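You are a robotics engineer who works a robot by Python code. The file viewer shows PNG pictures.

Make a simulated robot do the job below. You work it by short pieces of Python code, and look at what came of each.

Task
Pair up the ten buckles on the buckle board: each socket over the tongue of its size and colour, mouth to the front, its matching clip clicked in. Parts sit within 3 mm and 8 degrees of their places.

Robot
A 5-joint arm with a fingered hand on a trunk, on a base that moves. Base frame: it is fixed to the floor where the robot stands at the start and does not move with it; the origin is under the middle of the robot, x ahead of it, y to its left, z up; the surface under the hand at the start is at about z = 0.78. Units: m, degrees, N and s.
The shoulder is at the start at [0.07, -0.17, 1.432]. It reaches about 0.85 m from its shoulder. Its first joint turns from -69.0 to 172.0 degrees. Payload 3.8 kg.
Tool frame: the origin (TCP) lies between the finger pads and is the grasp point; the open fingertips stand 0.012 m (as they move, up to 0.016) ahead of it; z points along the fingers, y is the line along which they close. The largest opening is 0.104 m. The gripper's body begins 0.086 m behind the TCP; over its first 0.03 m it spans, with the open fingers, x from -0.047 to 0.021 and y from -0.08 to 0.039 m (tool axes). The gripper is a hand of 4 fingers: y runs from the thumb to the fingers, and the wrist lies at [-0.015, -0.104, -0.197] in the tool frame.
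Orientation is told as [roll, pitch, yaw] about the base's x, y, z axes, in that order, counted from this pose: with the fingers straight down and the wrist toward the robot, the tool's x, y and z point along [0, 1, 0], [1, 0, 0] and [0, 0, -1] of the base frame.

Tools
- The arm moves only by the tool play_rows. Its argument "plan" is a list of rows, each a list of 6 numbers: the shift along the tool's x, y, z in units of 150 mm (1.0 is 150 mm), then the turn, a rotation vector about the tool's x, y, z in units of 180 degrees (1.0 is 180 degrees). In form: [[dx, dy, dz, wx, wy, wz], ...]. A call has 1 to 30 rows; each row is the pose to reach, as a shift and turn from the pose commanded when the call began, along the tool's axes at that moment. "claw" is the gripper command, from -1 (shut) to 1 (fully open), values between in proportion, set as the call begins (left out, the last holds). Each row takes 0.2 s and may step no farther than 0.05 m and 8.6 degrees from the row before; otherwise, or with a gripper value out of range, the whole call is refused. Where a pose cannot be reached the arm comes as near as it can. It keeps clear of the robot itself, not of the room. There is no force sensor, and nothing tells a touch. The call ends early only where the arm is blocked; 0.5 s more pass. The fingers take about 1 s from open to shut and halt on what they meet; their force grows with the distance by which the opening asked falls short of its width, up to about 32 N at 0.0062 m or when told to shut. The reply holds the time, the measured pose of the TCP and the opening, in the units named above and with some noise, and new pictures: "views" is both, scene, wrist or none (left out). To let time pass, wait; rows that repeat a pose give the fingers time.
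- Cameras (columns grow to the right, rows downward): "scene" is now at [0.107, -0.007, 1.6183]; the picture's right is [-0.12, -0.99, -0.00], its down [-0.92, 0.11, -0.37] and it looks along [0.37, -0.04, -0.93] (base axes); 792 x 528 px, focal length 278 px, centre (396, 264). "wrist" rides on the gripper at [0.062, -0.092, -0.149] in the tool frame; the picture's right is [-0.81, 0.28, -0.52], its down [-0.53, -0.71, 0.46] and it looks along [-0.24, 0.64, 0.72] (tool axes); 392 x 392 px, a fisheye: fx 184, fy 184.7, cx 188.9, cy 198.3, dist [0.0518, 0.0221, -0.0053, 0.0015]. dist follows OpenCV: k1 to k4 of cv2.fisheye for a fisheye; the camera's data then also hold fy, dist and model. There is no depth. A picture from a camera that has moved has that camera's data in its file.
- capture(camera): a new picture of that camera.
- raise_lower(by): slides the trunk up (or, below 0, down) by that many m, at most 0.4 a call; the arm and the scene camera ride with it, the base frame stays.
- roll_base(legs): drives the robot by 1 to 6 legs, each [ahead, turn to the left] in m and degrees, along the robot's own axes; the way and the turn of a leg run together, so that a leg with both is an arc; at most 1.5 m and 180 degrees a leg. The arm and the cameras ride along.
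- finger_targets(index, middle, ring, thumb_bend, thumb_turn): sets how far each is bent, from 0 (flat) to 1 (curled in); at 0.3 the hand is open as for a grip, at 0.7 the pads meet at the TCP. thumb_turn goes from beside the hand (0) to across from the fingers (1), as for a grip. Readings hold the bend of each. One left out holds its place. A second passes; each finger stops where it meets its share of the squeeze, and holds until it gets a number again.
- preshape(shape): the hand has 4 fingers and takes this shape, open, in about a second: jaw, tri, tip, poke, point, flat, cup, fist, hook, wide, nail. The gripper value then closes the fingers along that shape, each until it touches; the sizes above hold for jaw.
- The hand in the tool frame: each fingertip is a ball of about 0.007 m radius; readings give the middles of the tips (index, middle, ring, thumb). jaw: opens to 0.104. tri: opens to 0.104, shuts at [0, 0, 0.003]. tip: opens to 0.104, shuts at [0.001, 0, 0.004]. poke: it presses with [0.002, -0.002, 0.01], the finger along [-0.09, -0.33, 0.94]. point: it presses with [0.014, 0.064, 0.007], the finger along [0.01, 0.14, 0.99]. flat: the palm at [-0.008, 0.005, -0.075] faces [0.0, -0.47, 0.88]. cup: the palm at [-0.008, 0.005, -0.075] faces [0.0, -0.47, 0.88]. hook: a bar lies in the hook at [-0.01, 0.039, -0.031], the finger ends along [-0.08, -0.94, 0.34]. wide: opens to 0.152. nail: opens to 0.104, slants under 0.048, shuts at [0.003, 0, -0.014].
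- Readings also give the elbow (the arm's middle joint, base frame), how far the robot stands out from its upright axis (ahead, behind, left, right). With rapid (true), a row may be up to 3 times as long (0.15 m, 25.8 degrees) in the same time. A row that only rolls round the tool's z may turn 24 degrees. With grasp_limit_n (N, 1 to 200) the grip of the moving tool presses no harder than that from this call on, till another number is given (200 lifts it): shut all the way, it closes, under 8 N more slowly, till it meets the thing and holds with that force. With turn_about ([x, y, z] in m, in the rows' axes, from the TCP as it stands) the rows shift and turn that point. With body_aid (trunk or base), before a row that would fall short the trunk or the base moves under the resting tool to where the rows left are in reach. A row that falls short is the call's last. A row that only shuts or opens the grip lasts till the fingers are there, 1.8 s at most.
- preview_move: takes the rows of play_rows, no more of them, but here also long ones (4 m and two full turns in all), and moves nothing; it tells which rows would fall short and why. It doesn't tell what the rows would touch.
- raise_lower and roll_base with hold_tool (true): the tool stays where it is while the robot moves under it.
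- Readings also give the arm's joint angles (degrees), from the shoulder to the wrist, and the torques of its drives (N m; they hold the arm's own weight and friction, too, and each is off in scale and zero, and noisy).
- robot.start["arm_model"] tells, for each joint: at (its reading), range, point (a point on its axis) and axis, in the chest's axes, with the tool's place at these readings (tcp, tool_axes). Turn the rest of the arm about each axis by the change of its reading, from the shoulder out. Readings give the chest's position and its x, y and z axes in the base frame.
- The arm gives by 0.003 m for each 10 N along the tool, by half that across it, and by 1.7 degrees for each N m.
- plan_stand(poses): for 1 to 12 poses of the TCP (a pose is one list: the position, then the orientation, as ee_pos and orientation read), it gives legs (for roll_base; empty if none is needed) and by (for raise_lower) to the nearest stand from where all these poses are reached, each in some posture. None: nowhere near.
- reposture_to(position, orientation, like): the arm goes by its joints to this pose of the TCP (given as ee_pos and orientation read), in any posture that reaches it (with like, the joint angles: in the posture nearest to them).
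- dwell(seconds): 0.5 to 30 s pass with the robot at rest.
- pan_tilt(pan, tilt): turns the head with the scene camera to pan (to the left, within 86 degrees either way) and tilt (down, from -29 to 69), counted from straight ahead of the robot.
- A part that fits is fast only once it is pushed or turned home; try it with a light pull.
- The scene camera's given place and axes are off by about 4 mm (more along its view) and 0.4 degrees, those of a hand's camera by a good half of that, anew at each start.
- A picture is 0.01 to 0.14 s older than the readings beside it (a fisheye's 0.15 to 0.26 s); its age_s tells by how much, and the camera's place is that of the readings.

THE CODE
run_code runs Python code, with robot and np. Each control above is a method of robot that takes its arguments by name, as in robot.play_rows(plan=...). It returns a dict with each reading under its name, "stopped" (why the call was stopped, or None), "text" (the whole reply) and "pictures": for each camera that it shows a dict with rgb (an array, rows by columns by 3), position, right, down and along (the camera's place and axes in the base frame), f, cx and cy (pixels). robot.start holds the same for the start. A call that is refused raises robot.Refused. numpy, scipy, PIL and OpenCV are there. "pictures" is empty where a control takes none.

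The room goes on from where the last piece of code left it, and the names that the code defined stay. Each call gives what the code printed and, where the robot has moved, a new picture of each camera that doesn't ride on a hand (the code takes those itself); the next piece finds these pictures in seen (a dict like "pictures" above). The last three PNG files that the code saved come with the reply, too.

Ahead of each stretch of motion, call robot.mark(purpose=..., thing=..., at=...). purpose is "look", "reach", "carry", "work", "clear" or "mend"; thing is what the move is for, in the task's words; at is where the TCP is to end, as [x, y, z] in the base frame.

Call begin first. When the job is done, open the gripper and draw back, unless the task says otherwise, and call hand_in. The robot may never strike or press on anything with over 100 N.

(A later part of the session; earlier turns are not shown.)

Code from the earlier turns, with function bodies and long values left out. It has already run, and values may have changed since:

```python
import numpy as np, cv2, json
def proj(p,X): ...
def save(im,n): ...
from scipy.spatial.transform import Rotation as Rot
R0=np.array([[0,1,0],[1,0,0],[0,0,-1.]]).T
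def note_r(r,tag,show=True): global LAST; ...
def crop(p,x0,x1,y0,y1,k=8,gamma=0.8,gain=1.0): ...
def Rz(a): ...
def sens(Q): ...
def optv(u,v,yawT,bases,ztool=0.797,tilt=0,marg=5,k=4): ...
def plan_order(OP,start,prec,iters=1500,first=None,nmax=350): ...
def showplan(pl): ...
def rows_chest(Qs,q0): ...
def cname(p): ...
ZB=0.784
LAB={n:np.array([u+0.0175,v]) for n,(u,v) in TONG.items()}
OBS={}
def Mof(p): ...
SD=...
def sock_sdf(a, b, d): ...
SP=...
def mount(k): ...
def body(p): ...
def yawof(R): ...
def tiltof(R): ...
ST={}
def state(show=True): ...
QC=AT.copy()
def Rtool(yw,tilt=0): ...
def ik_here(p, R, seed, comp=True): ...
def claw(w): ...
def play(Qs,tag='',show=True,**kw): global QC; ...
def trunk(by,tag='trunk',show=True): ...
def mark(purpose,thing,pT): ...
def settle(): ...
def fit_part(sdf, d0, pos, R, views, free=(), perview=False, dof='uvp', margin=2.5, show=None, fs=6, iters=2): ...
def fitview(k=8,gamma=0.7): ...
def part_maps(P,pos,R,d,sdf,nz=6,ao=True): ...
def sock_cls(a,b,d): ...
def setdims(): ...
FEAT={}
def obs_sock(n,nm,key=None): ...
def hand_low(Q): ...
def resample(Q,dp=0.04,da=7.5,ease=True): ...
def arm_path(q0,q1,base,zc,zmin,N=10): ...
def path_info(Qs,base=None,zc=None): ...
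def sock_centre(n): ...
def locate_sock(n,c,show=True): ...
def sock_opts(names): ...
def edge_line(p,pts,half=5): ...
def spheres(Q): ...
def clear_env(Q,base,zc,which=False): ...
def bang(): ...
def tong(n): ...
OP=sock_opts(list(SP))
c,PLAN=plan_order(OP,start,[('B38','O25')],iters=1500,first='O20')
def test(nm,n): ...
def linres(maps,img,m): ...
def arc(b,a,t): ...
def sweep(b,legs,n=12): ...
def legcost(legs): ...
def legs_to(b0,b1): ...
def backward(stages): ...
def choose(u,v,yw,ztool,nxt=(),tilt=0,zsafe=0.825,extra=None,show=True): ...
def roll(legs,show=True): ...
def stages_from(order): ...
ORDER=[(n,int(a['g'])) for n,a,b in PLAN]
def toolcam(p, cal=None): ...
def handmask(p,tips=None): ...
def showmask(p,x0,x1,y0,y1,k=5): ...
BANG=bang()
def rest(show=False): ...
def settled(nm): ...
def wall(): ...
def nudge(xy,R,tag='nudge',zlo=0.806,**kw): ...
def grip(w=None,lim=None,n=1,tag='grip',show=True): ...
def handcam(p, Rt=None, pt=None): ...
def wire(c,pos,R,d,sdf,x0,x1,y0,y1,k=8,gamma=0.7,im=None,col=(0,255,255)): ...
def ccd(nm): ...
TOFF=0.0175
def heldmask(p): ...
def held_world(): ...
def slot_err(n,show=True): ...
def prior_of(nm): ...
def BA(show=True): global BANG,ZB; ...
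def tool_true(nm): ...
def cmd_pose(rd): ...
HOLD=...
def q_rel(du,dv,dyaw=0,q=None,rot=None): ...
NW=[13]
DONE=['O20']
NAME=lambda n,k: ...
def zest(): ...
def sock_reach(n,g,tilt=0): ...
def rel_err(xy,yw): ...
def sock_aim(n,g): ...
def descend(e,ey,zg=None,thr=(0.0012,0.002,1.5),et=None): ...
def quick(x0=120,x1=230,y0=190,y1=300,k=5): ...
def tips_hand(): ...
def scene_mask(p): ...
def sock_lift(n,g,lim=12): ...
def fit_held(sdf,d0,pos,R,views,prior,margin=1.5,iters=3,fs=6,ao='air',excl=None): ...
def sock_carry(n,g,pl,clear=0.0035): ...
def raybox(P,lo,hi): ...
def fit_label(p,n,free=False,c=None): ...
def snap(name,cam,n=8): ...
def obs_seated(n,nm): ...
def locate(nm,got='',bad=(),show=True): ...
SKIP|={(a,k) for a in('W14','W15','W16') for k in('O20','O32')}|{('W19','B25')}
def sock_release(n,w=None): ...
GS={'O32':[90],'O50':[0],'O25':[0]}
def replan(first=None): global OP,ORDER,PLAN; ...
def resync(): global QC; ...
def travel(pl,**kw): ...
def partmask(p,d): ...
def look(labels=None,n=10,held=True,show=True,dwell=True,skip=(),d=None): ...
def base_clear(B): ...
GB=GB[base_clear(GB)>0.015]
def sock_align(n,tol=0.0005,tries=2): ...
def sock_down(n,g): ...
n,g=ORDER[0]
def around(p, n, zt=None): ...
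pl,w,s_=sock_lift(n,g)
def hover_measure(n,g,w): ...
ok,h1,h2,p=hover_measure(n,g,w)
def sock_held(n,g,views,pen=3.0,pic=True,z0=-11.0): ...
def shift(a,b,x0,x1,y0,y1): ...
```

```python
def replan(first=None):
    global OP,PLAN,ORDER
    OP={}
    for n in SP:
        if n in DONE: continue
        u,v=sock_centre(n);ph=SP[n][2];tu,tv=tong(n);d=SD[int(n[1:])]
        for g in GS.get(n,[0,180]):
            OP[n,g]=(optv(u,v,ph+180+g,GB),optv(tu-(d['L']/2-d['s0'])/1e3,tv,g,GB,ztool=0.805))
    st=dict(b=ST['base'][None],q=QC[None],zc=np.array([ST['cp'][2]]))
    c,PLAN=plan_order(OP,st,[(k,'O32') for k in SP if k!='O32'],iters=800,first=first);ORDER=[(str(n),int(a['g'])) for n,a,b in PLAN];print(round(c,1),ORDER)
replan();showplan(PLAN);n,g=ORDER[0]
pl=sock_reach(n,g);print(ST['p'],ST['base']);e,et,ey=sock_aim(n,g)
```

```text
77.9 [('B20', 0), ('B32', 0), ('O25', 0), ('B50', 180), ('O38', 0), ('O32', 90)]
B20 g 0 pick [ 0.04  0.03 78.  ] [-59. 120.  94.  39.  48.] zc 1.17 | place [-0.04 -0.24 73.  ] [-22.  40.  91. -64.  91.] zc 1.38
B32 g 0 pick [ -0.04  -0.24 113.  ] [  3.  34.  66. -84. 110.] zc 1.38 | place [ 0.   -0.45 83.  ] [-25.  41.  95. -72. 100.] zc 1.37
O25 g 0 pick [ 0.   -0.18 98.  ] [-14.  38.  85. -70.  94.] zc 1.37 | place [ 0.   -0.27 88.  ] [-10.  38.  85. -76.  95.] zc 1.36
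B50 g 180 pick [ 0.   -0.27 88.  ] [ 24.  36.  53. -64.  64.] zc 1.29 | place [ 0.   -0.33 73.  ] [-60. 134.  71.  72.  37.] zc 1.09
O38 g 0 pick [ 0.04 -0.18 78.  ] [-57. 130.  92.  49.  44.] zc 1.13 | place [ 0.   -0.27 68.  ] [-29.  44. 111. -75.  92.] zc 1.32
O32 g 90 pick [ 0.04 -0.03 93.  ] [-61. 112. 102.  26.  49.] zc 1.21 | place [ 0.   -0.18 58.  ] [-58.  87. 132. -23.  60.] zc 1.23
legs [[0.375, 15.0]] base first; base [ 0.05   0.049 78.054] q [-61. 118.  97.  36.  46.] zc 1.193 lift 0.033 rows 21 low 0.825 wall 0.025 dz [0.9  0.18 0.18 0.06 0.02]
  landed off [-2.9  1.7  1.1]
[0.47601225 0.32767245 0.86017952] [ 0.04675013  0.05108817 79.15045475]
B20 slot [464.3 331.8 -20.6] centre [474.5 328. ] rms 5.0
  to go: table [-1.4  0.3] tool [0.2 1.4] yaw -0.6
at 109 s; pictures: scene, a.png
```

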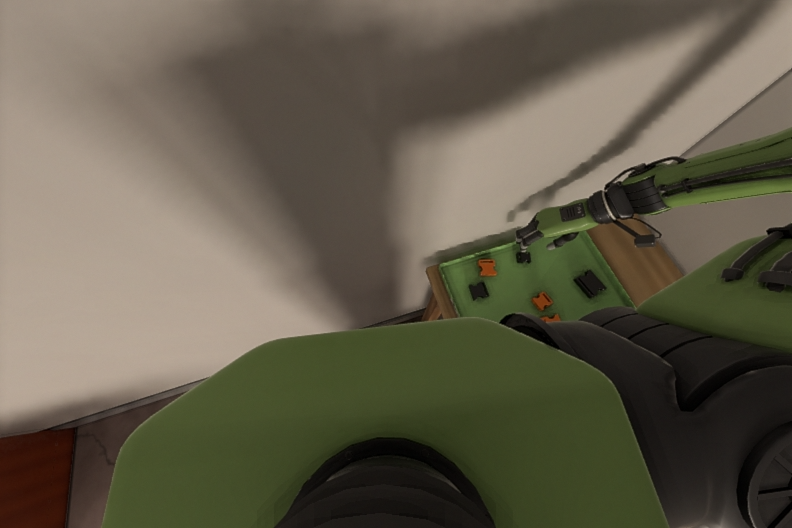

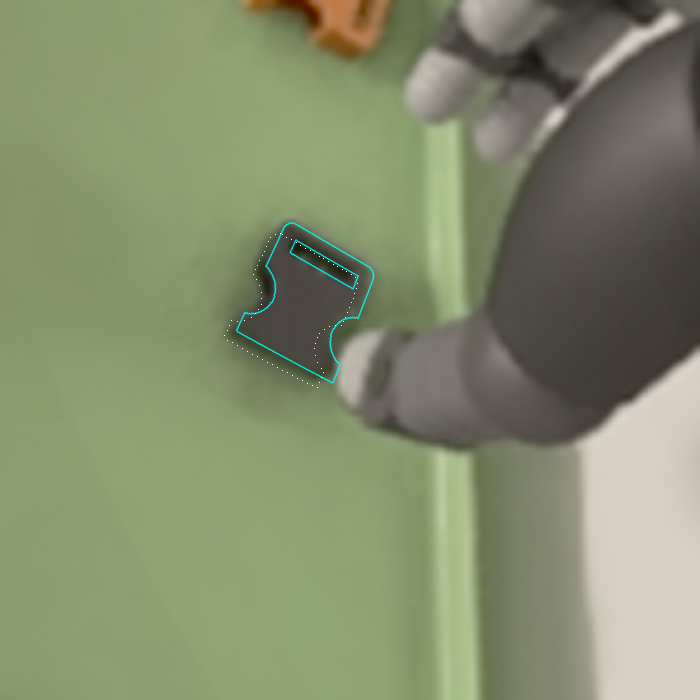

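```python
descend(e,ey,et=et,zg=0.7968);p=quick()
assert around(p,n)<0.004
pl,w,s_=sock_lift(n,g);sock_held(n,g,[w],z0=-10.3)
```

```text
trunk -0.0636 t 110.5 w 0.0479 dq [ 0.1 -0.1  0.3 -0.2 -0. ] tq [8.02, 5.46, -0.69, 0.3, 0.07] 
  tcp [475.7 326.9 797.4] yaw 159.88 tilt [-0.11  0.13] | base [46.5 50.8 79.2] zc 1202.3 | err [-0.8  0.2 -0.4] [ 0.14  0.1  -0.05]
  zest 0.7975
  between fingers [-0.2  2.4] rms 3.6
w 0.0265 [8.17, 5.96, 0.51, -0.88, -0.06, 0.39, 0.11]
legs [[-0.33, -2.5]] base first; base [-0.022 -0.272 76.649] q [-23.  41.  94. -68.  94.] zc 1.367 lift 0.196 rows 23 low 0.822 wall 0.265 dz [ 0.1   1.   -0.79 -0.17 -0.03]
w 0.0267
held [  9.2  -0.3 -10.3] roll,pitch,yaw [-0.  -2.8  1.7] rms 7.2 prior [ 0.1  0.1  0.1 -0.   0.6] tips [[19.1, 9.0, -4.0], [20.0, -9.4, -4.7], [-22.2, -0.3, -3.9]]
at 115 s; pictures: scene, a.png
```

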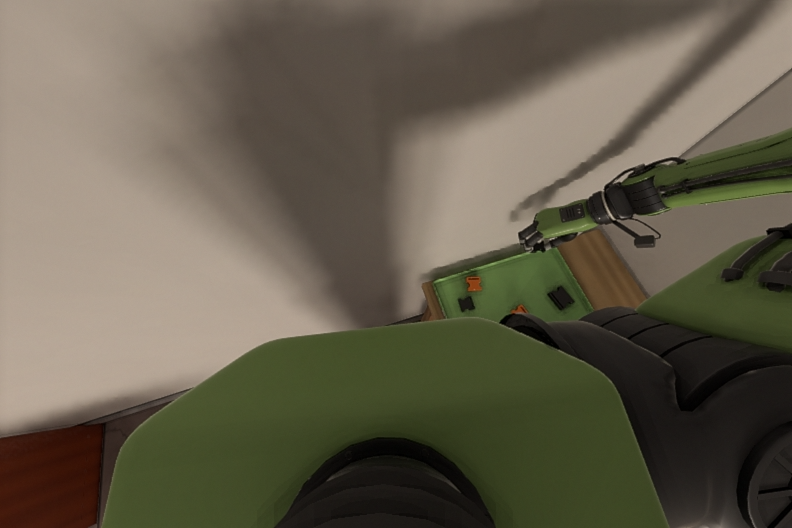

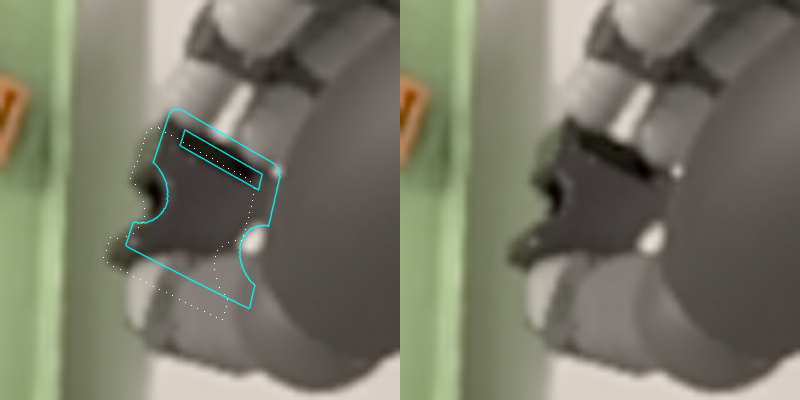

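```python
sock_held(n,g,[w],pic=False)
sock_carry(n,g,pl);ok,h1,h2,p=hover_measure(n,g,w);print(ok)
save(crop(p,0,392,0,392,2),'b.png')
```

```text
held [  9.1  -0.4 -10.9] roll,pitch,yaw [-0.1 -4.   1.6] rms 7.1 prior [ 0.3  0.1  0.1 -0.1  0.5] tips [[19.1, 9.0, -4.0], [20.0, -9.4, -4.7], [-22.2, -0.3, -3.9]]
  landed off [ 0.5  8.7 -0.7]
W38 ['O25', 'B50', 'B32', 'O20', 'O32', 'B25'] [] tcp [528.  -97.1 816.3] yaw -0.98 -read [-0.4  0.3 -0.7] -cmd [ 0.4  0.8 -0. ]
held [  8.5  -0.8 -11. ] roll,pitch,yaw [-0.1 -6.2  1.9] rms 3.8 prior [ 0.1 -0.1 -0.1 -0.1  0.6] tips [[18.8, 8.2, -3.8], [20.0, -9.4, -4.7], [-22.3, -0.4, -3.0]]
  slot - tongue [-0.53 -0.6 ] yaw 0.38 bottom over board 12.4
True
at 124 s; pictures: scene, a.png, b.png
```

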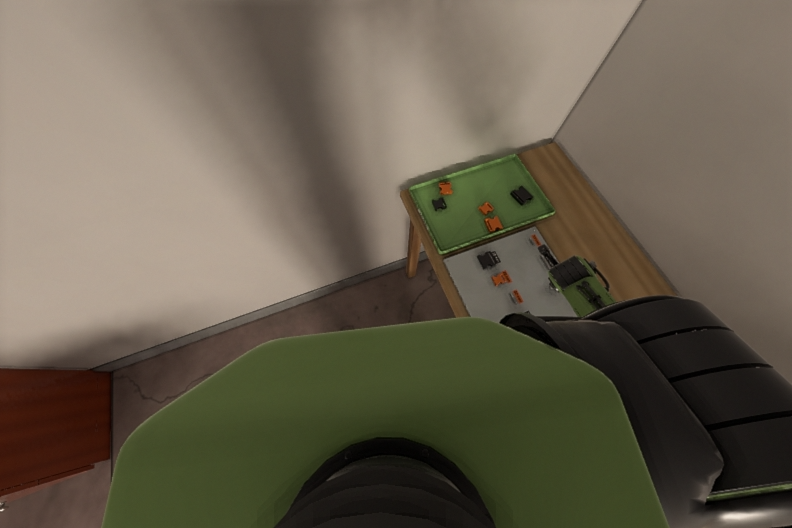

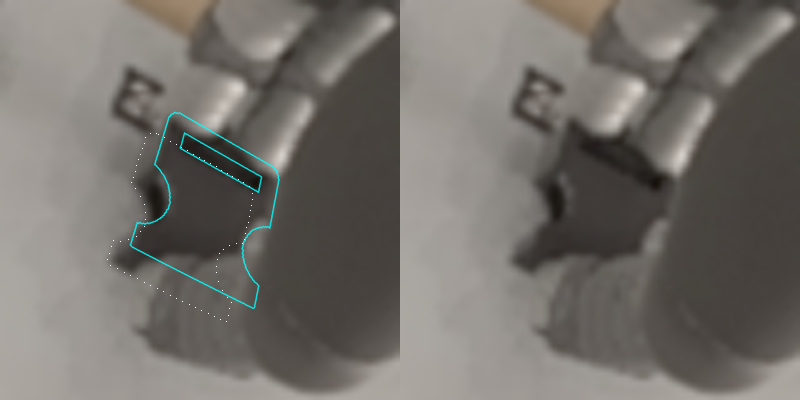

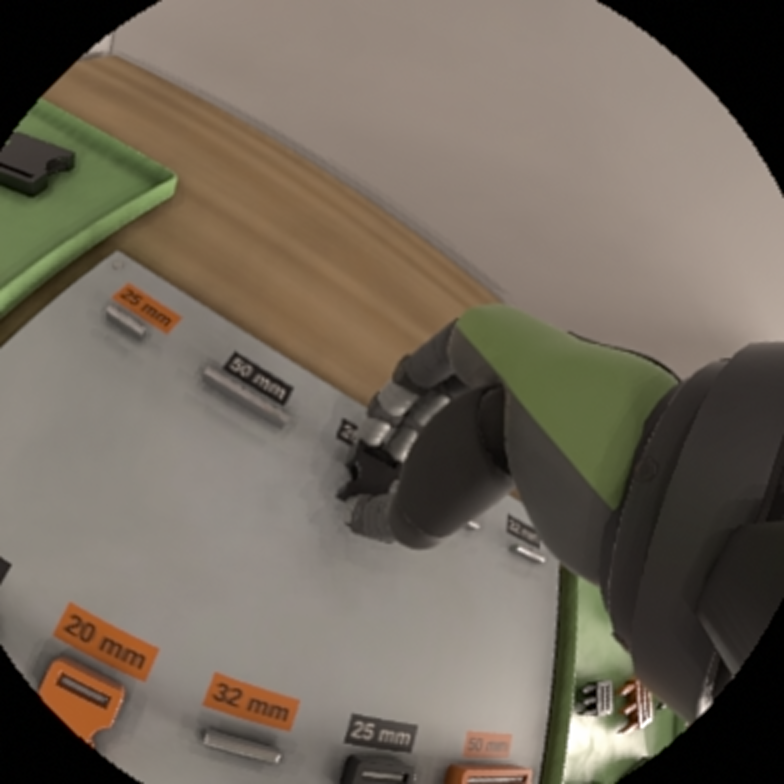

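```python
def tong(n):
    a=np.radians(BANG);e=np.array([np.cos(a),np.sin(a)]);row=[k for k in LAB if (LAB[k][0]>0.5)==(LAB[n][0]>0.5)]
    m=np.mean([LAB[k]@e for k in row]);return LAB[n]+(0.7*(m-LAB[n]@e)-TOFF)*e
a=np.radians(BANG);print({k:round(float(v@[np.cos(a),np.sin(a)]*1e3),2) for k,v in LAB.items()})
sock_align(n);sh=sock_down(n,g)
if sh<0.8: sock_release(n)
print(DONE)
```

```text
{'O25': 554.43, 'B50': 553.92, 'B20': 554.17, 'O38': 554.52, 'B32': 554.12, 'B38': 409.32, 'O20': 409.75, 'O32': 409.72, 'B25': 409.24, 'O50': 409.58}
  slot - tongue [-0.58 -0.6 ] yaw 0.38 bottom over board 12.4
W39 ['O25', 'B50', 'B32', 'O20', 'O32', 'B25'] [] tcp [528.2 -96.4 815.9] yaw -1.45 -read [0.6 1.1 1.3] -cmd [-0.1  0.8 -0.1]
  slot - tongue [-0.3   0.14] yaw -0.07 bottom over board 12.0
W40 ['O25', 'B50', 'O20', 'O32', 'B25'] [] tcp [528.9 -96.4 804.4] yaw -1.43 -read [-0.5 -0.3  0.2] -cmd [0.5 1.  0.1]
  slot - tongue [0.38 0.11] yaw -0.06 bottom over board 0.5
  in-hand shift px [-0.15 -1.36] w 0.027 tq [1.55, 8.18, 3.5, 0.26, 0.14] before [1.14, 9.48, 3.0, -0.08, 0.09]
['O20', 'B25', 'B38', 'O50']
at 126 s; pictures: scene, a.png
```

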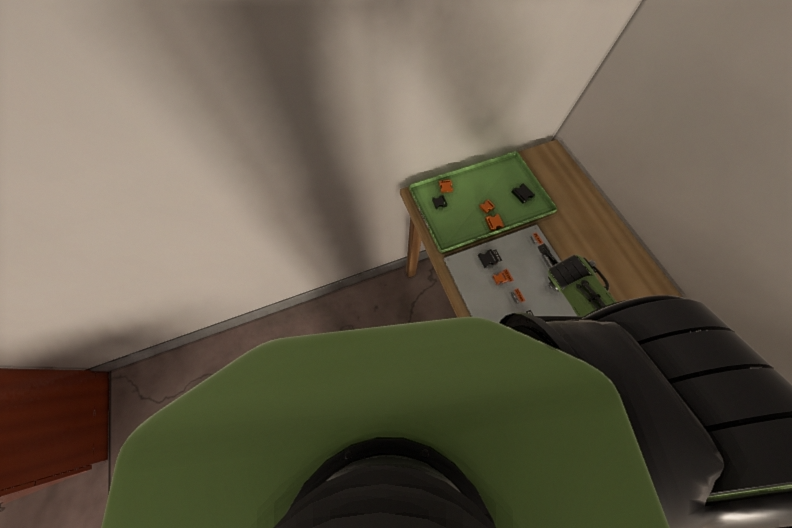

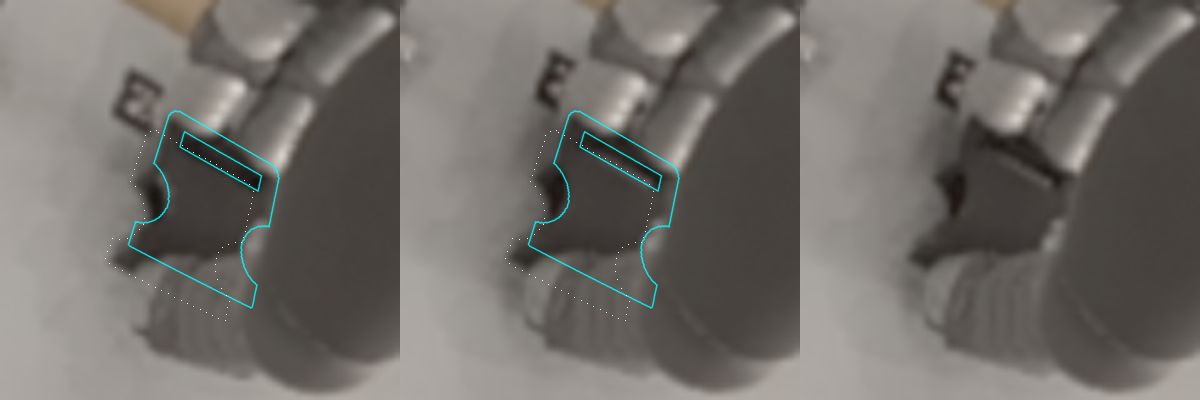

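```python
sock_release(n);print(DONE);assert n in DONE
replan();n,g=ORDER[0]
pl=sock_reach(n,g);print(ST['p'],ST['base']);e,et,ey=sock_aim(n,g)
```

```text
W41 ['O25', 'B50', 'O20', 'O32', 'B25'] [] tcp [528.1 -95.9 804.4] yaw -1.44 -read [ 0.   0.  -0.4] -cmd [-0.2  1.4 -0.1]
  seated off [-0.4  -0.08] yaw -2.3 rms 3.6
['O20', 'B25', 'B38', 'O50', 'B20']
60.4 [('B32', 0), ('O25', 0), ('B50', 180), ('O38', 0), ('O32', 90)]
legs [[0.075, 35.0]] base first; base [ -0.027  -0.192 110.986] q [ -5.  34.  80. -91. 113.] zc 1.366 lift 0.042 rows 6 low 0.825 wall 0.035 dz [ 0.87  0.89 -0.79  0.26  0.06]
  landed off [-0.3 -0.7  1.3]
Traceback (most recent call last):
  File "code83", line 4, in <module>
    pl=sock_reach(n,g);print(ST['p'],ST['base']);e,et,ey=sock_aim(n,g)
  File "code57", line 28, in sock_reach
    travel(pl,claw=claw(w),show=False);return pl
    ~~~~~~^^^^^^^^^^^^^^^^^^^^^^^^^^^^
  File "code67", line 18, in travel
    arm(ik_here([pl['u'],pl['v']],Rtool(pl['yw'],pl['tilt']),pl['q'],comp=False)[0])
    ~~~^^^^^^^^^^^^^^^^^^^^^^^^^^^^^^^^^^^^^^^^^^^^^^^^^^^^^^^^^^^^^^^^^^^^^^^^^^^^^
  File "code67", line 12, in arm
    assert lo>pl['zsafe']-0.014 and clear_env(Qs,np.tile(ST['base'],(len(Qs),1)),ST['cp'][2]).min()>0.006,path_info(Qs)
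           ^^^^^^^^^^^^^^^^^^^^^^^^^^^^^^^^^^^^^^^^^^^^^^^^^^^^^^^^^^^^^^^^^^^^^^^^^^^^^^^^^^^^^^^^^^^^^^
AssertionError: rows 7 low 0.807 wall 0.035
at 132 s; pictures: scene, b.png
```

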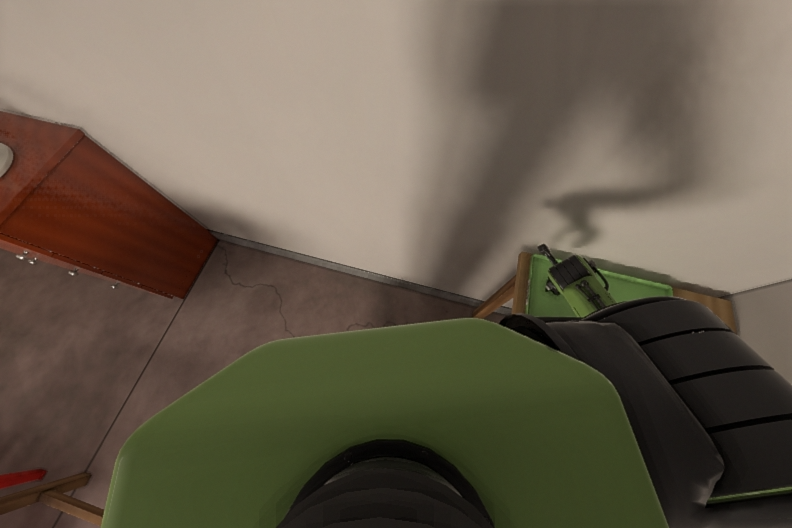

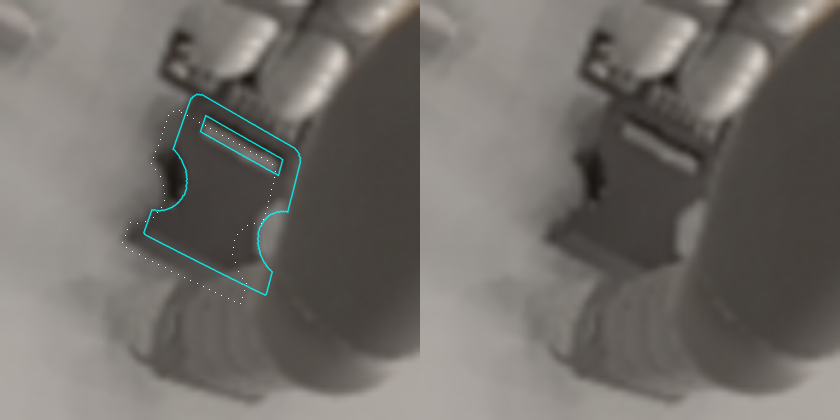

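```python
def travel(pl,**kw):
    if pl['legs'] and pl['order']=='base':
        dz=sens(pl['q'][None])[1][0];pl['zt']=min(1.483,max(pl['zt'],pl['zsafe']-hand_low(pl['q'])[0]+max(0,np.linalg.norm(dz[:2])*0.015-0.009)*(pl.get('lifted') is None)))
    if pl['zt']-ST['cp'][2]>0.003 and not pl.get('lifted'): trunk(pl['zt']-ST['cp'][2],show=False)
    def arm(q):
        need=pl['zsafe']-ST['cp'][2]-hand_low(q)[0]
        if need>0.012: trunk(need-0.004,show=False)
        resync();Qs=arm_path(QC,q,ST['base'],ST['cp'][2],pl['zsafe']);lo=ST['cp'][2]+hand_low(Qs).min()
        assert lo>pl['zsafe']-0.015 and clear_env(Qs,np.tile(ST['base'],(len(Qs),1)),ST['cp'][2]).min()>0.006,path_info(Qs)
        txt=robot.preview_move(plan=rows_chest(Qs[:30],QC))['text'];assert txt.startswith('every row'),txt
        play(Qs,'arm',**kw)
    if pl['order']=='arm': arm(pl['q'])
    if pl['legs']: roll(pl['legs'],False);print('  landed off',((ST['base']-pl['base'])*[1e3,1e3,1]).round(1))
    if pl['order']=='base':
        arm(ik_here([pl['u'],pl['v']],Rtool(pl['yw'],pl['tilt']),pl['q'],comp=False)[0])
def lift_height(pl):
    dz=sens(pl['q'][None])[1][0]
    if pl['legs']: pl['zt']=min(1.483,max(pl['zt'],pl['zsafe']-hand_low(pl['q'])[0]+max(0,np.linalg.norm(dz[:2])*0.015-0.009)))
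    pl['lifted']=True;return pl['zt']-ST['cp'][2]
def sock_lift(n,g,lim=12):
    grip(None,lim,n=3,show=False);print('w',LAST['gripper_width'])
    d=SD[int(n[1:])];tu,tv=tong(n);off=(d['L']/2-6.2)/1e3;i=ORDER.index((n,g))
    pl=choose(tu-off,tv,BANG+g,ZB+0.0115,stages_from(ORDER[i:])[2:7],zsafe=0.822)
    mark('carry',NAME(n,'socket'),[tu-off,tv,ZB+0.0115]);trunk(lift_height(pl),show=False)
    NW[0]+=1;w=snap('W%d'%NW[0],'wrist',12);w['mask']=heldmask(w);s_=snap('S%d'%NW[0],'scene',2);s_['mask']=scene_mask(s_)
    print('w',LAST['gripper_width']);return pl,w,s_
u,v=sock_centre(n)
pl=dict(legs=[],order='base',q=np.array([-5,34,80,-91,113.]),zt=ST['cp'][2],u=u,v=v,yw=SP[n][2]+180,tilt=0,zsafe=0.825)
travel(pl,claw=claw(0.054),show=False);print(ST['p'],QC.round());e,et,ey=sock_aim(n,g)
```

```text
[0.33030095 0.28115507 0.83350966] [ -5.  33.  76. -87. 114.]
B32 slot [339.9 280.6 175.5] centre [326.2 281.6] rms 5.6
  to go: table [-4.   0.6] tool [ 0.3 -4. ] yaw -0.7
at 135 s; pictures: scene, a.png
```

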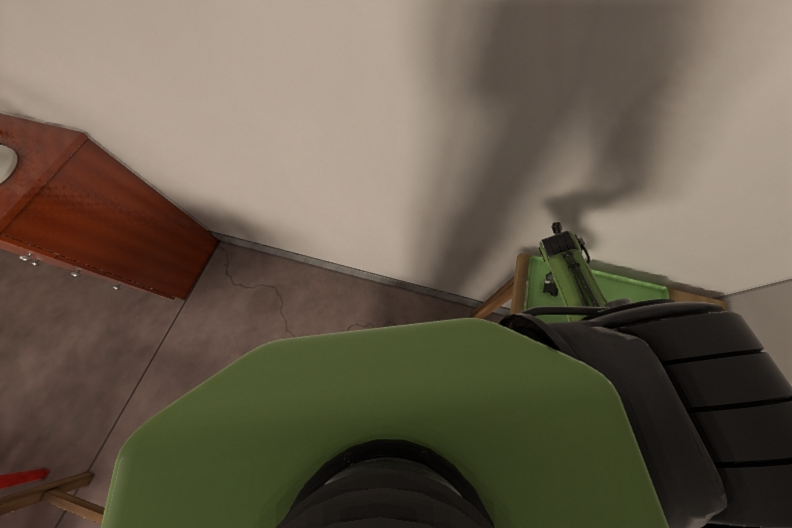

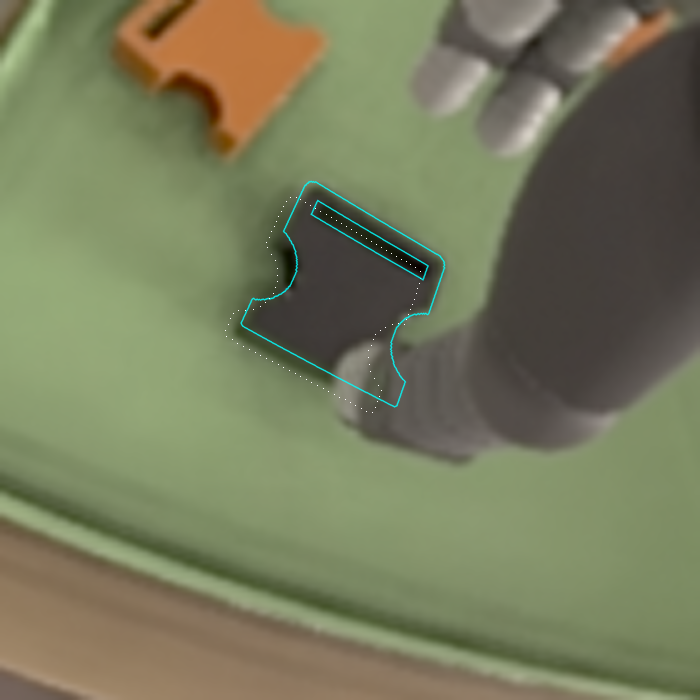

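```python
for k in ['O25','O38','B50']:
    d=SD[int(k[1:])];ph=np.radians(SP[k][2]);old=SP[k][:2].copy();SP[k][:2]=FEAT['s'+k][:2]-(d['L']/2-d['s0'])/1e3*np.array([np.cos(ph),np.sin(ph)]);print(k,((SP[k][:2]-old)*1e3).round(1))
print(FEAT['sB32']);locate_sock('O32',ccd('W6'))
descend(e,ey,et=et);p=quick()
assert around(p,n)<0.004
pl,w,s_=sock_lift(n,g);sock_held(n,g,[w])
```

```text
O25 [-2.1  0.1]
O38 [-1.9  0.3]
B50 [-2.2  0.6]
[0.32779227 0.27879152 0.79515403]
O32 slot [ 375.7  342.3 -105.4] centre [372.1 329. ] rms 5.2
trunk -0.0401 t 137.7 w 0.0524 dq [ 0.1  0.  -0.3  0.2 -0.2] tq [4.92, 9.32, 2.97, -0.18, 0.13] 
  tcp [326.  281.  796.4] yaw -4.24 tilt [-0.04 -0.03] | base [ -28.2 -191.7  112.3] zc 1380.8 | err [ 0.4  1.1 -1.5] [-0.02  0.07  0.24]
  zest 0.7970
  between fingers [-1.8  1.6] rms 2.4
w 0.0341
legs [[-0.165, -37.5]] base first; base [-0.018 -0.353 74.765] q [-32.  45.  99. -65. 100.] zc 1.364 lift 0.038 rows 7 low 0.823 wall 0.243 dz [-0.19  0.99 -0.78 -0.29  0.03]
w 0.034
held [ 12.4  -2.5 -11.1] roll,pitch,yaw [ 0.1 -3.2  1.9] rms 3.1 prior [-0.1 -0.2 -0.1  0.1  0.6] tips [[23.2, 9.0, -4.2], [22.8, -8.4, -3.8], [-25.3, -0.3, -3.4]]
at 141 s; pictures: scene, a.png
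```

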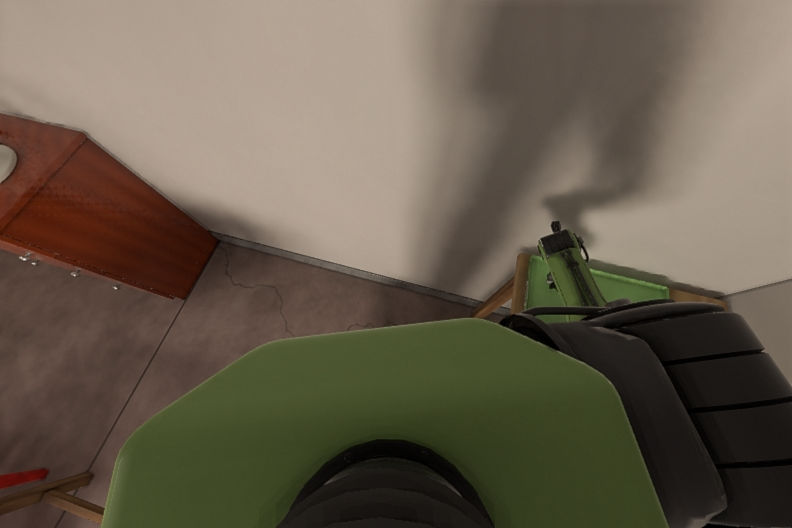

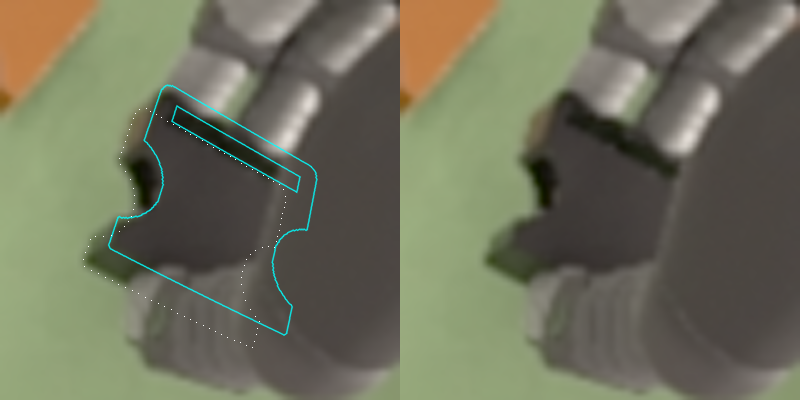

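```python
sock_carry(n,g,pl);ok,h1,h2,p=hover_measure(n,g,w);assert ok
sock_align(n);sh=sock_down(n,g)
```

```text
landed off [ 0.4 -2.6 -0.5]
W44 ['B50', 'B20', 'O38', 'B25'] [] tcp [ 526.  -233.6  816.4] yaw -1.68 -read [-0.2  0.7  1.5] -cmd [ 0.4  1.4 -1.2]
held [ 12.2  -2.1 -11. ] roll,pitch,yaw [ 0.  -3.1  0.8] rms 3.6 prior [ 0.1 -0.  -0.   0.   0.3] tips [[22.0, 8.4, -4.3], [23.3, -8.9, -4.4], [-25.3, -0.3, -3.4]]
  slot - tongue [0.07 0.62] yaw -0.65 bottom over board 12.4
  slot - tongue [0.07 0.62] yaw -0.65 bottom over board 12.4
W45 ['B50', 'B20', 'O38', 'B25'] [] tcp [ 526.3 -235.6  816.9] yaw -0.95 -read [-0.  -0.2  0.1] -cmd [ 0.8  0.1 -0.8]
  slot - tongue [ 0.47 -1.29] yaw 0.08 bottom over board 13.0
W46 ['B50', 'B20', 'O38', 'B25'] [] tcp [ 525.8 -234.5  817.9] yaw -0.99 -read [0.2 0.3 0. ] -cmd [ 0.8  0.  -0.4]
  slot - tongue [-0.  -0.1] yaw 0.04 bottom over board 14.0
W47 ['B50', 'B20', 'O38', 'B25'] [] tcp [ 526.  -234.6  804. ] yaw -1.01 -read [-0.5  0.7  0.5] -cmd [ 0.8  0.  -0.7]
  slot - tongue [ 0.11 -0.18] yaw 0.02 bottom over board 0.2
  in-hand shift px [-0.11 -1.38] w 0.0334 tq [-0.1, 8.41, 3.25, 0.15, 0.1] before [-0.15, 9.27, 2.78, -0.09, 0.12]
at 151 s; pictures: scene, a.png
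```

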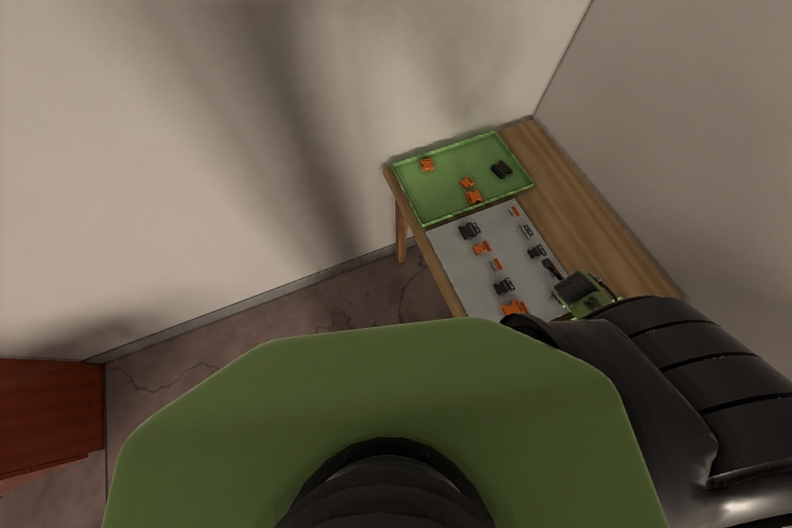

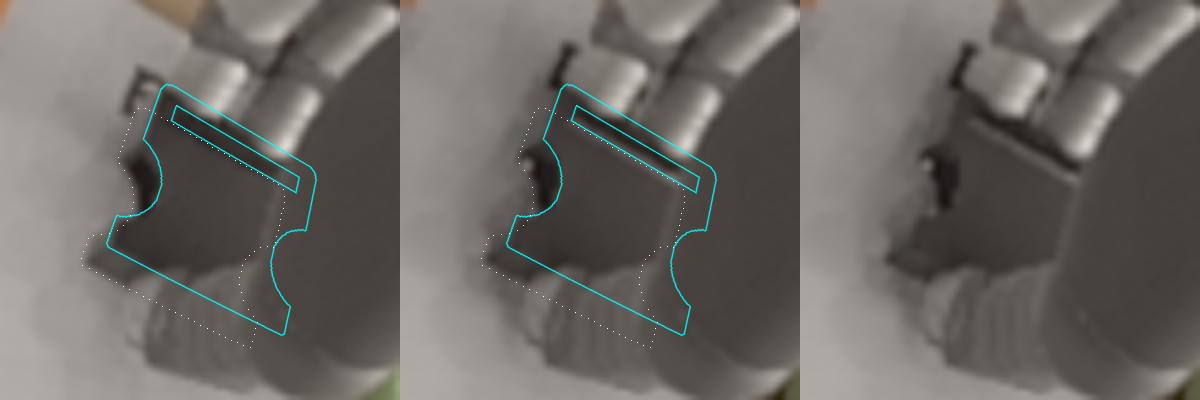

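```python
sock_release(n);print(DONE);assert n in DONE
replan();n,g=ORDER[0]
pl=sock_reach(n,g);print(ST['p'],ST['base']);e,et,ey=sock_aim(n,g)
```

```text
W48 ['B50', 'B20', 'O38', 'B25'] [] tcp [ 525.4 -234.3  804.3] yaw -0.98 -read [-0.5  0.7 -0.3] -cmd [ 0.4  0.3 -0.6]
  seated off [0.39 0.12] yaw 0.2 rms 3.6
['O20', 'B25', 'B38', 'O50', 'B20', 'B32']
50.3 [('O25', 0), ('B50', 180), ('O38', 0), ('O32', 90)]
legs [[0.18, 22.5]] base first; base [-0.004 -0.179 96.794] q [-13.  38.  86. -71.  93.] zc 1.362 lift 0.041 rows 3 low 0.825 wall 0.136 dz [ 0.41  0.94 -0.8  -0.03 -0.05]
  landed off [ 1.1  1.3 -0.8]
[0.46506109 0.20716651 0.85268075] [-0.00260183 -0.18023657 95.99035268]
O25 slot [ 474.5  212.1 -166.2] centre [462.7 209.2] rms 4.7
  to go: table [-1.1  2.9] tool [ 3.  -0.3] yaw -0.0
at 157 s; pictures: scene, b.png, a.png
```

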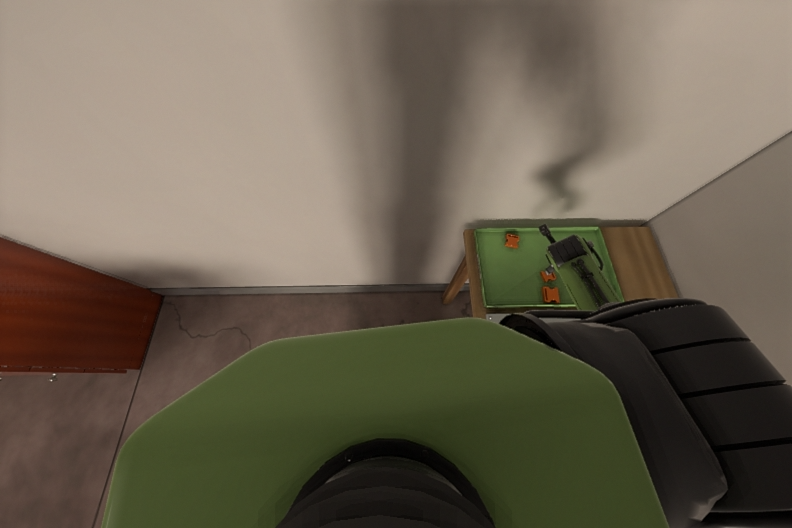

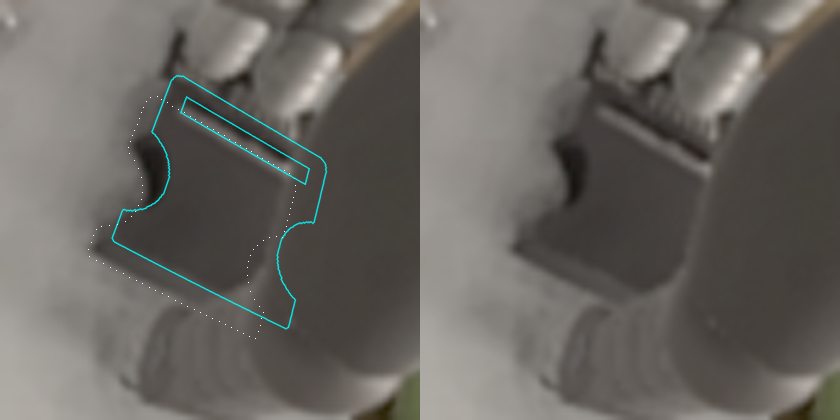

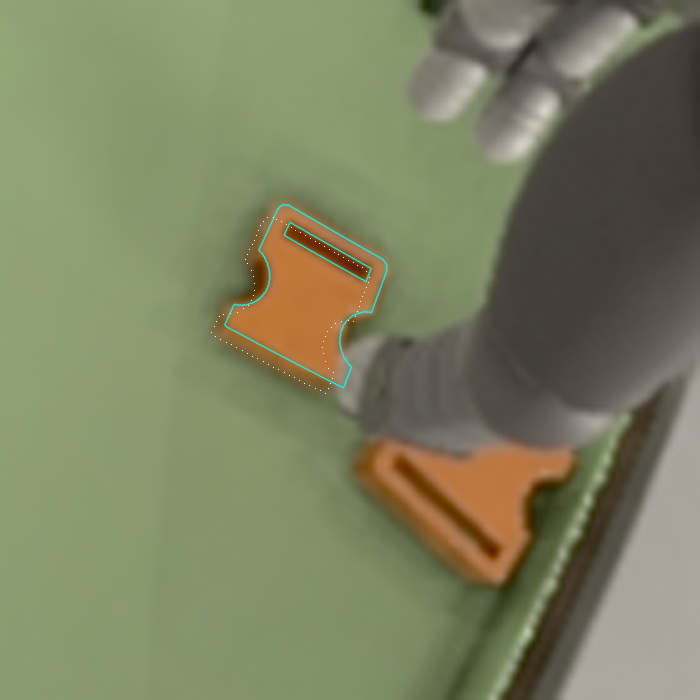

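```python
descend(e,ey,et=et);p=quick()
assert around(p,n)<0.004
pl,w,s_=sock_lift(n,g);sock_held(n,g,[w],pic=False);assert fit_part.rms<10 and np.abs(fit_held.pr).max()<3
sock_carry(n,g,pl);ok,h1,h2,p=hover_measure(n,g,w);assert ok
save(crop(p,0,392,0,392,2),'b.png')
sock_align(n,tol=0.0007);sh=sock_down(n,g)
```

```text
trunk -0.0586 t 158.8 w 0.05 dq [-0.3  0.2  0.4 -0.   0.3] tq [4.04, 10.5, 3.12, 0.01, 0.11] 
  tcp [464.4 210.6 796.8] yaw 13.78 tilt [0.25 0.17] | base [  -2.2 -180.3   96. ] zc 1350.8 | err [1.2 0.1 1.2] [ 0.21 -0.13  0.01]
  zest 0.7962
  between fingers [ 0.5 -3.9] rms 4.8
w 0.0295
legs [[-0.09, -7.5]] base first; base [ 0.001 -0.27  88.486] q [-11.  38.  84. -75.  95.] zc 1.367 lift 0.047 rows 1 low 0.822 wall 0.268 dz [ 0.53  0.91 -0.79  0.04 -0.05]
w 0.029
held [  9.1  -1.6 -11.2] roll,pitch,yaw [ 0.3 -6.   0.8] rms 5.8 prior [-0.6 -0.4 -0.   0.2  0.3] tips [[19.8, 9.3, -3.4], [21.4, -9.6, -4.3], [-24.0, 0.0, -2.6]]
  landed off [0.  4.5 0.1]
W51 ['B38', 'O20'] [] tcp [528.5  51.8 816.9] yaw -0.40 -read [0.9 0.1 0. ] -cmd [0.9 0.8 1.8]
held [  9.2  -1.2 -11.2] roll,pitch,yaw [-0.1 -6.   1.1] rms 5.7 prior [-0.4 -0.3 -0.1 -0.1  0.4] tips [[19.8, 9.3, -3.4], [21.4, -9.6, -4.3], [-24.0, 0.0, -2.6]]
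  slot - tongue [ 1.1  -0.19] yaw 0.24 bottom over board 12.8
  slot - tongue [ 1.1  -0.19] yaw 0.24 bottom over board 12.8
W52 ['B38', 'O20', 'O32'] [] tcp [527.6  51.9 819.5] yaw -0.43 -read [ 0.2 -0.8 -0.3] -cmd [1.1 0.5 3.3]
  slot - tongue [ 0.32 -0.12] yaw 0.20 bottom over board 15.5
W53 ['B38'] [] tcp [527.4  51.8 804.1] yaw -0.46 -read [ 0.8  0.5 -0.3] -cmd [0.8 0.6 1.8]
  slot - tongue [ 0.06 -0.27] yaw 0.17 bottom over board 0.0
  in-hand shift px [0.17 0.31] w 0.0268 tq [2.75, 8.2, 3.16, 0.02, 0.07] before [3.88, 9.83, 2.96, -0.07, 0.1]
at 168 s; pictures: scene, b.png, a.png
```

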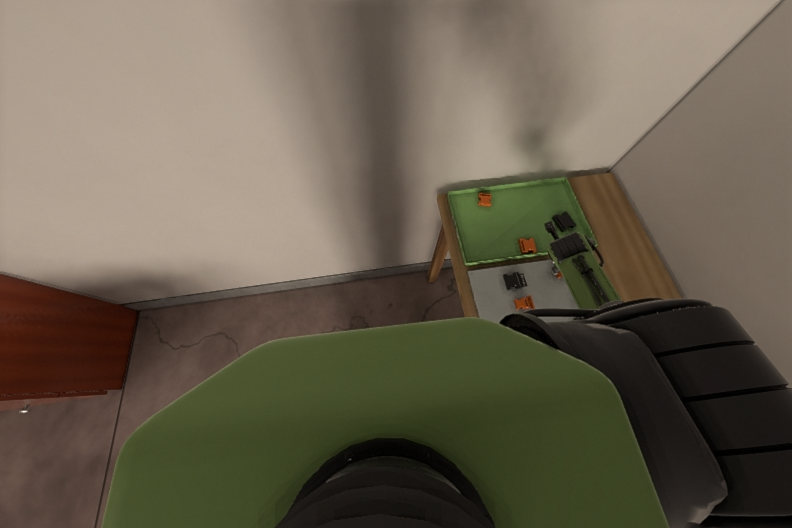

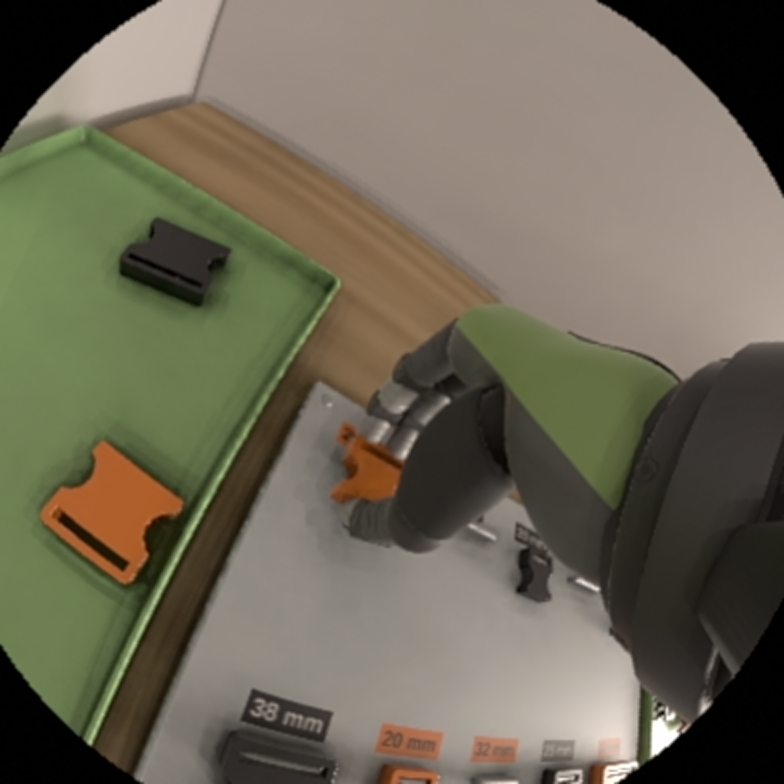

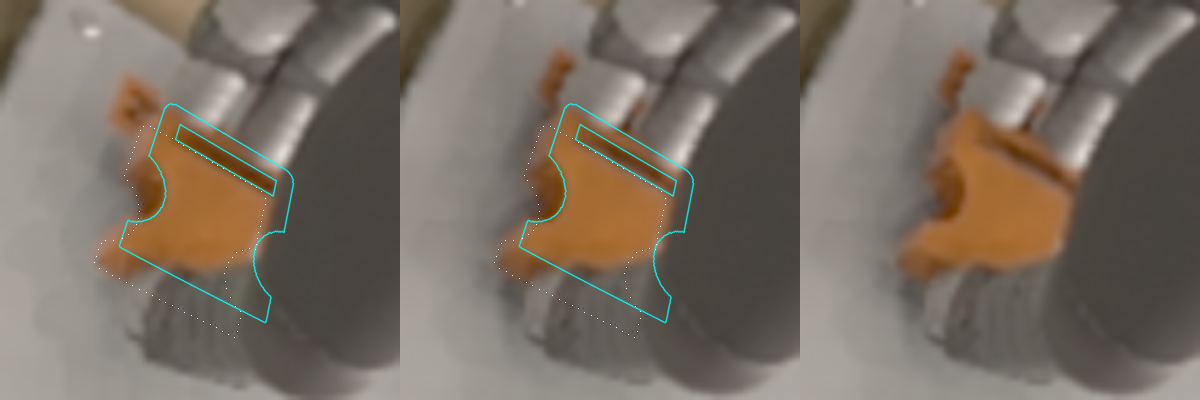

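```python
sock_release(n);print(DONE);assert n in DONE
replan();showplan(PLAN)
FB=np.array([(u,v,h) for u in np.arange(-0.04,0.051,0.015) for v in np.arange(-0.55,-0.1,0.015) for h in np.arange(50,100,2.5)]);FB=FB[base_clear(FB)>0.012]
tu,tv=tong('B50');o=optv(tu-0.018,tv,180+BANG,FB,ztool=0.805);print(len(o['c']));i=np.argsort(o['c'])[:8];print(np.c_[o['b'][i],o['q'][i].round(),o['zc'][i],o['c'][i]].round(3))
u,v=sock_centre('B50');print([(tl,len(optv(u,v,SP['B50'][2]+180,GB,tilt=tl)['c'])) for tl in(-15,-10,-5,5,10,15)])
```

```text
W54 ['B38', 'O50'] [(('W54', 'O50'), [0.6, -0.1])] tcp [527.   52.2 804.6] yaw -0.41 -read [0.6 1.4 1.6] -cmd [0.6 0.8 2.3]
  seated off [0.89 0.04] yaw -0.0 rms 3.9
['O20', 'B25', 'B38', 'O50', 'B20', 'B32', 'O25']
42.0 [('B50', 180), ('O38', 0), ('O32', 90)]
B50 g 180 pick [ 0.   -0.27 88.  ] [ 24.  36.  54. -65.  65.] zc 1.29 | place [ 0.   -0.33 73.  ] [-60. 134.  71.  72.  37.] zc 1.09
O38 g 0 pick [ 0.04 -0.18 78.  ] [-56. 130.  93.  49.  44.] zc 1.13 | place [ 0.   -0.27 68.  ] [-29.  44. 111. -75.  92.] zc 1.32
O32 g 90 pick [ 0.04 -0.03 93.  ] [-61. 112. 103.  25.  49.] zc 1.21 | place [ 0.   -0.12 48.  ] [-59.  93. 132. -18.  58.] zc 1.22
39
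[[  0.05   -0.295  70.    -60.    136.     86.     58.     35.      1.134   2.214]
 [  0.035  -0.355  77.5   -61.    131.     76.     65.     38.      1.121   2.306]
 [  0.035  -0.28   67.5   -60.    137.     84.     60.     34.      1.127   2.328]
 [  0.05   -0.28   67.5   -60.    138.     88.     57.     35.      1.128   2.339]
 [  0.035  -0.34   75.    -60.    133.     78.     64.     38.      1.117   2.376]
 [  0.02   -0.34   75.    -61.    132.     74.     67.     37.      1.111   2.449]
 [  0.05   -0.325  72.5   -58.    135.     84.     61.     38.      1.114   2.459]
 [  0.035  -0.265  65.    -60.    139.     86.     60.     33.      1.121   2.468]]
[(-15, 2), (-10, 0), (-5, 0), (5, 0), (10, 0), (15, 0)]
at 171 s; pictures: scene, b.png
```

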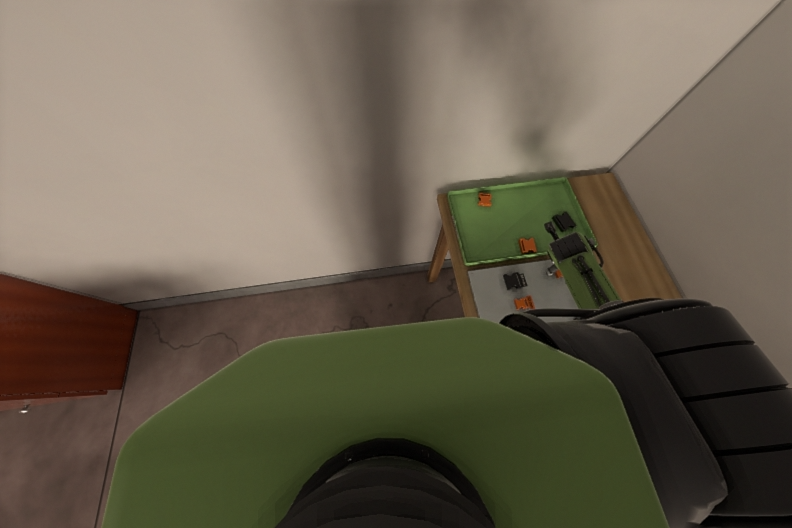

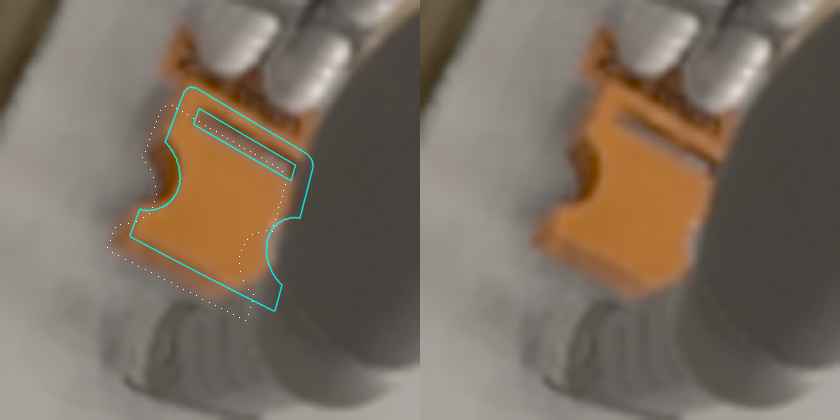

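```python
OBS.pop(('W54','O50'),None);SKIP.add(('W54','O50'))
OP['B50',180]=(OP['B50',180][0],o);GB=np.vstack([GB,o['b']])
n,g=ORDER[0]
pl=sock_reach(n,g);print(ST['p'],ST['base']);e,et,ey=sock_aim(n,g)
```

```text
legs [] base first; base [ 0.001 -0.267 88.526] q [ 23.  36.  53. -63.  65.] zc 1.298 lift 0.037 rows 6 low 0.829 wall 0.130 dz [ 1.51  0.46 -0.85  0.33 -0.34]
[0.59719466 0.21344541 0.9001066 ] [ 0.00121416 -0.26732659 88.52932319]
B50 slot [579.3 212.2  12. ] centre [597. 216.] rms 3.2
  to go: table [-1.6  2.3] tool [ 2.6 -1.1] yaw 0.1
at 174 s; pictures: scene, a.png
```

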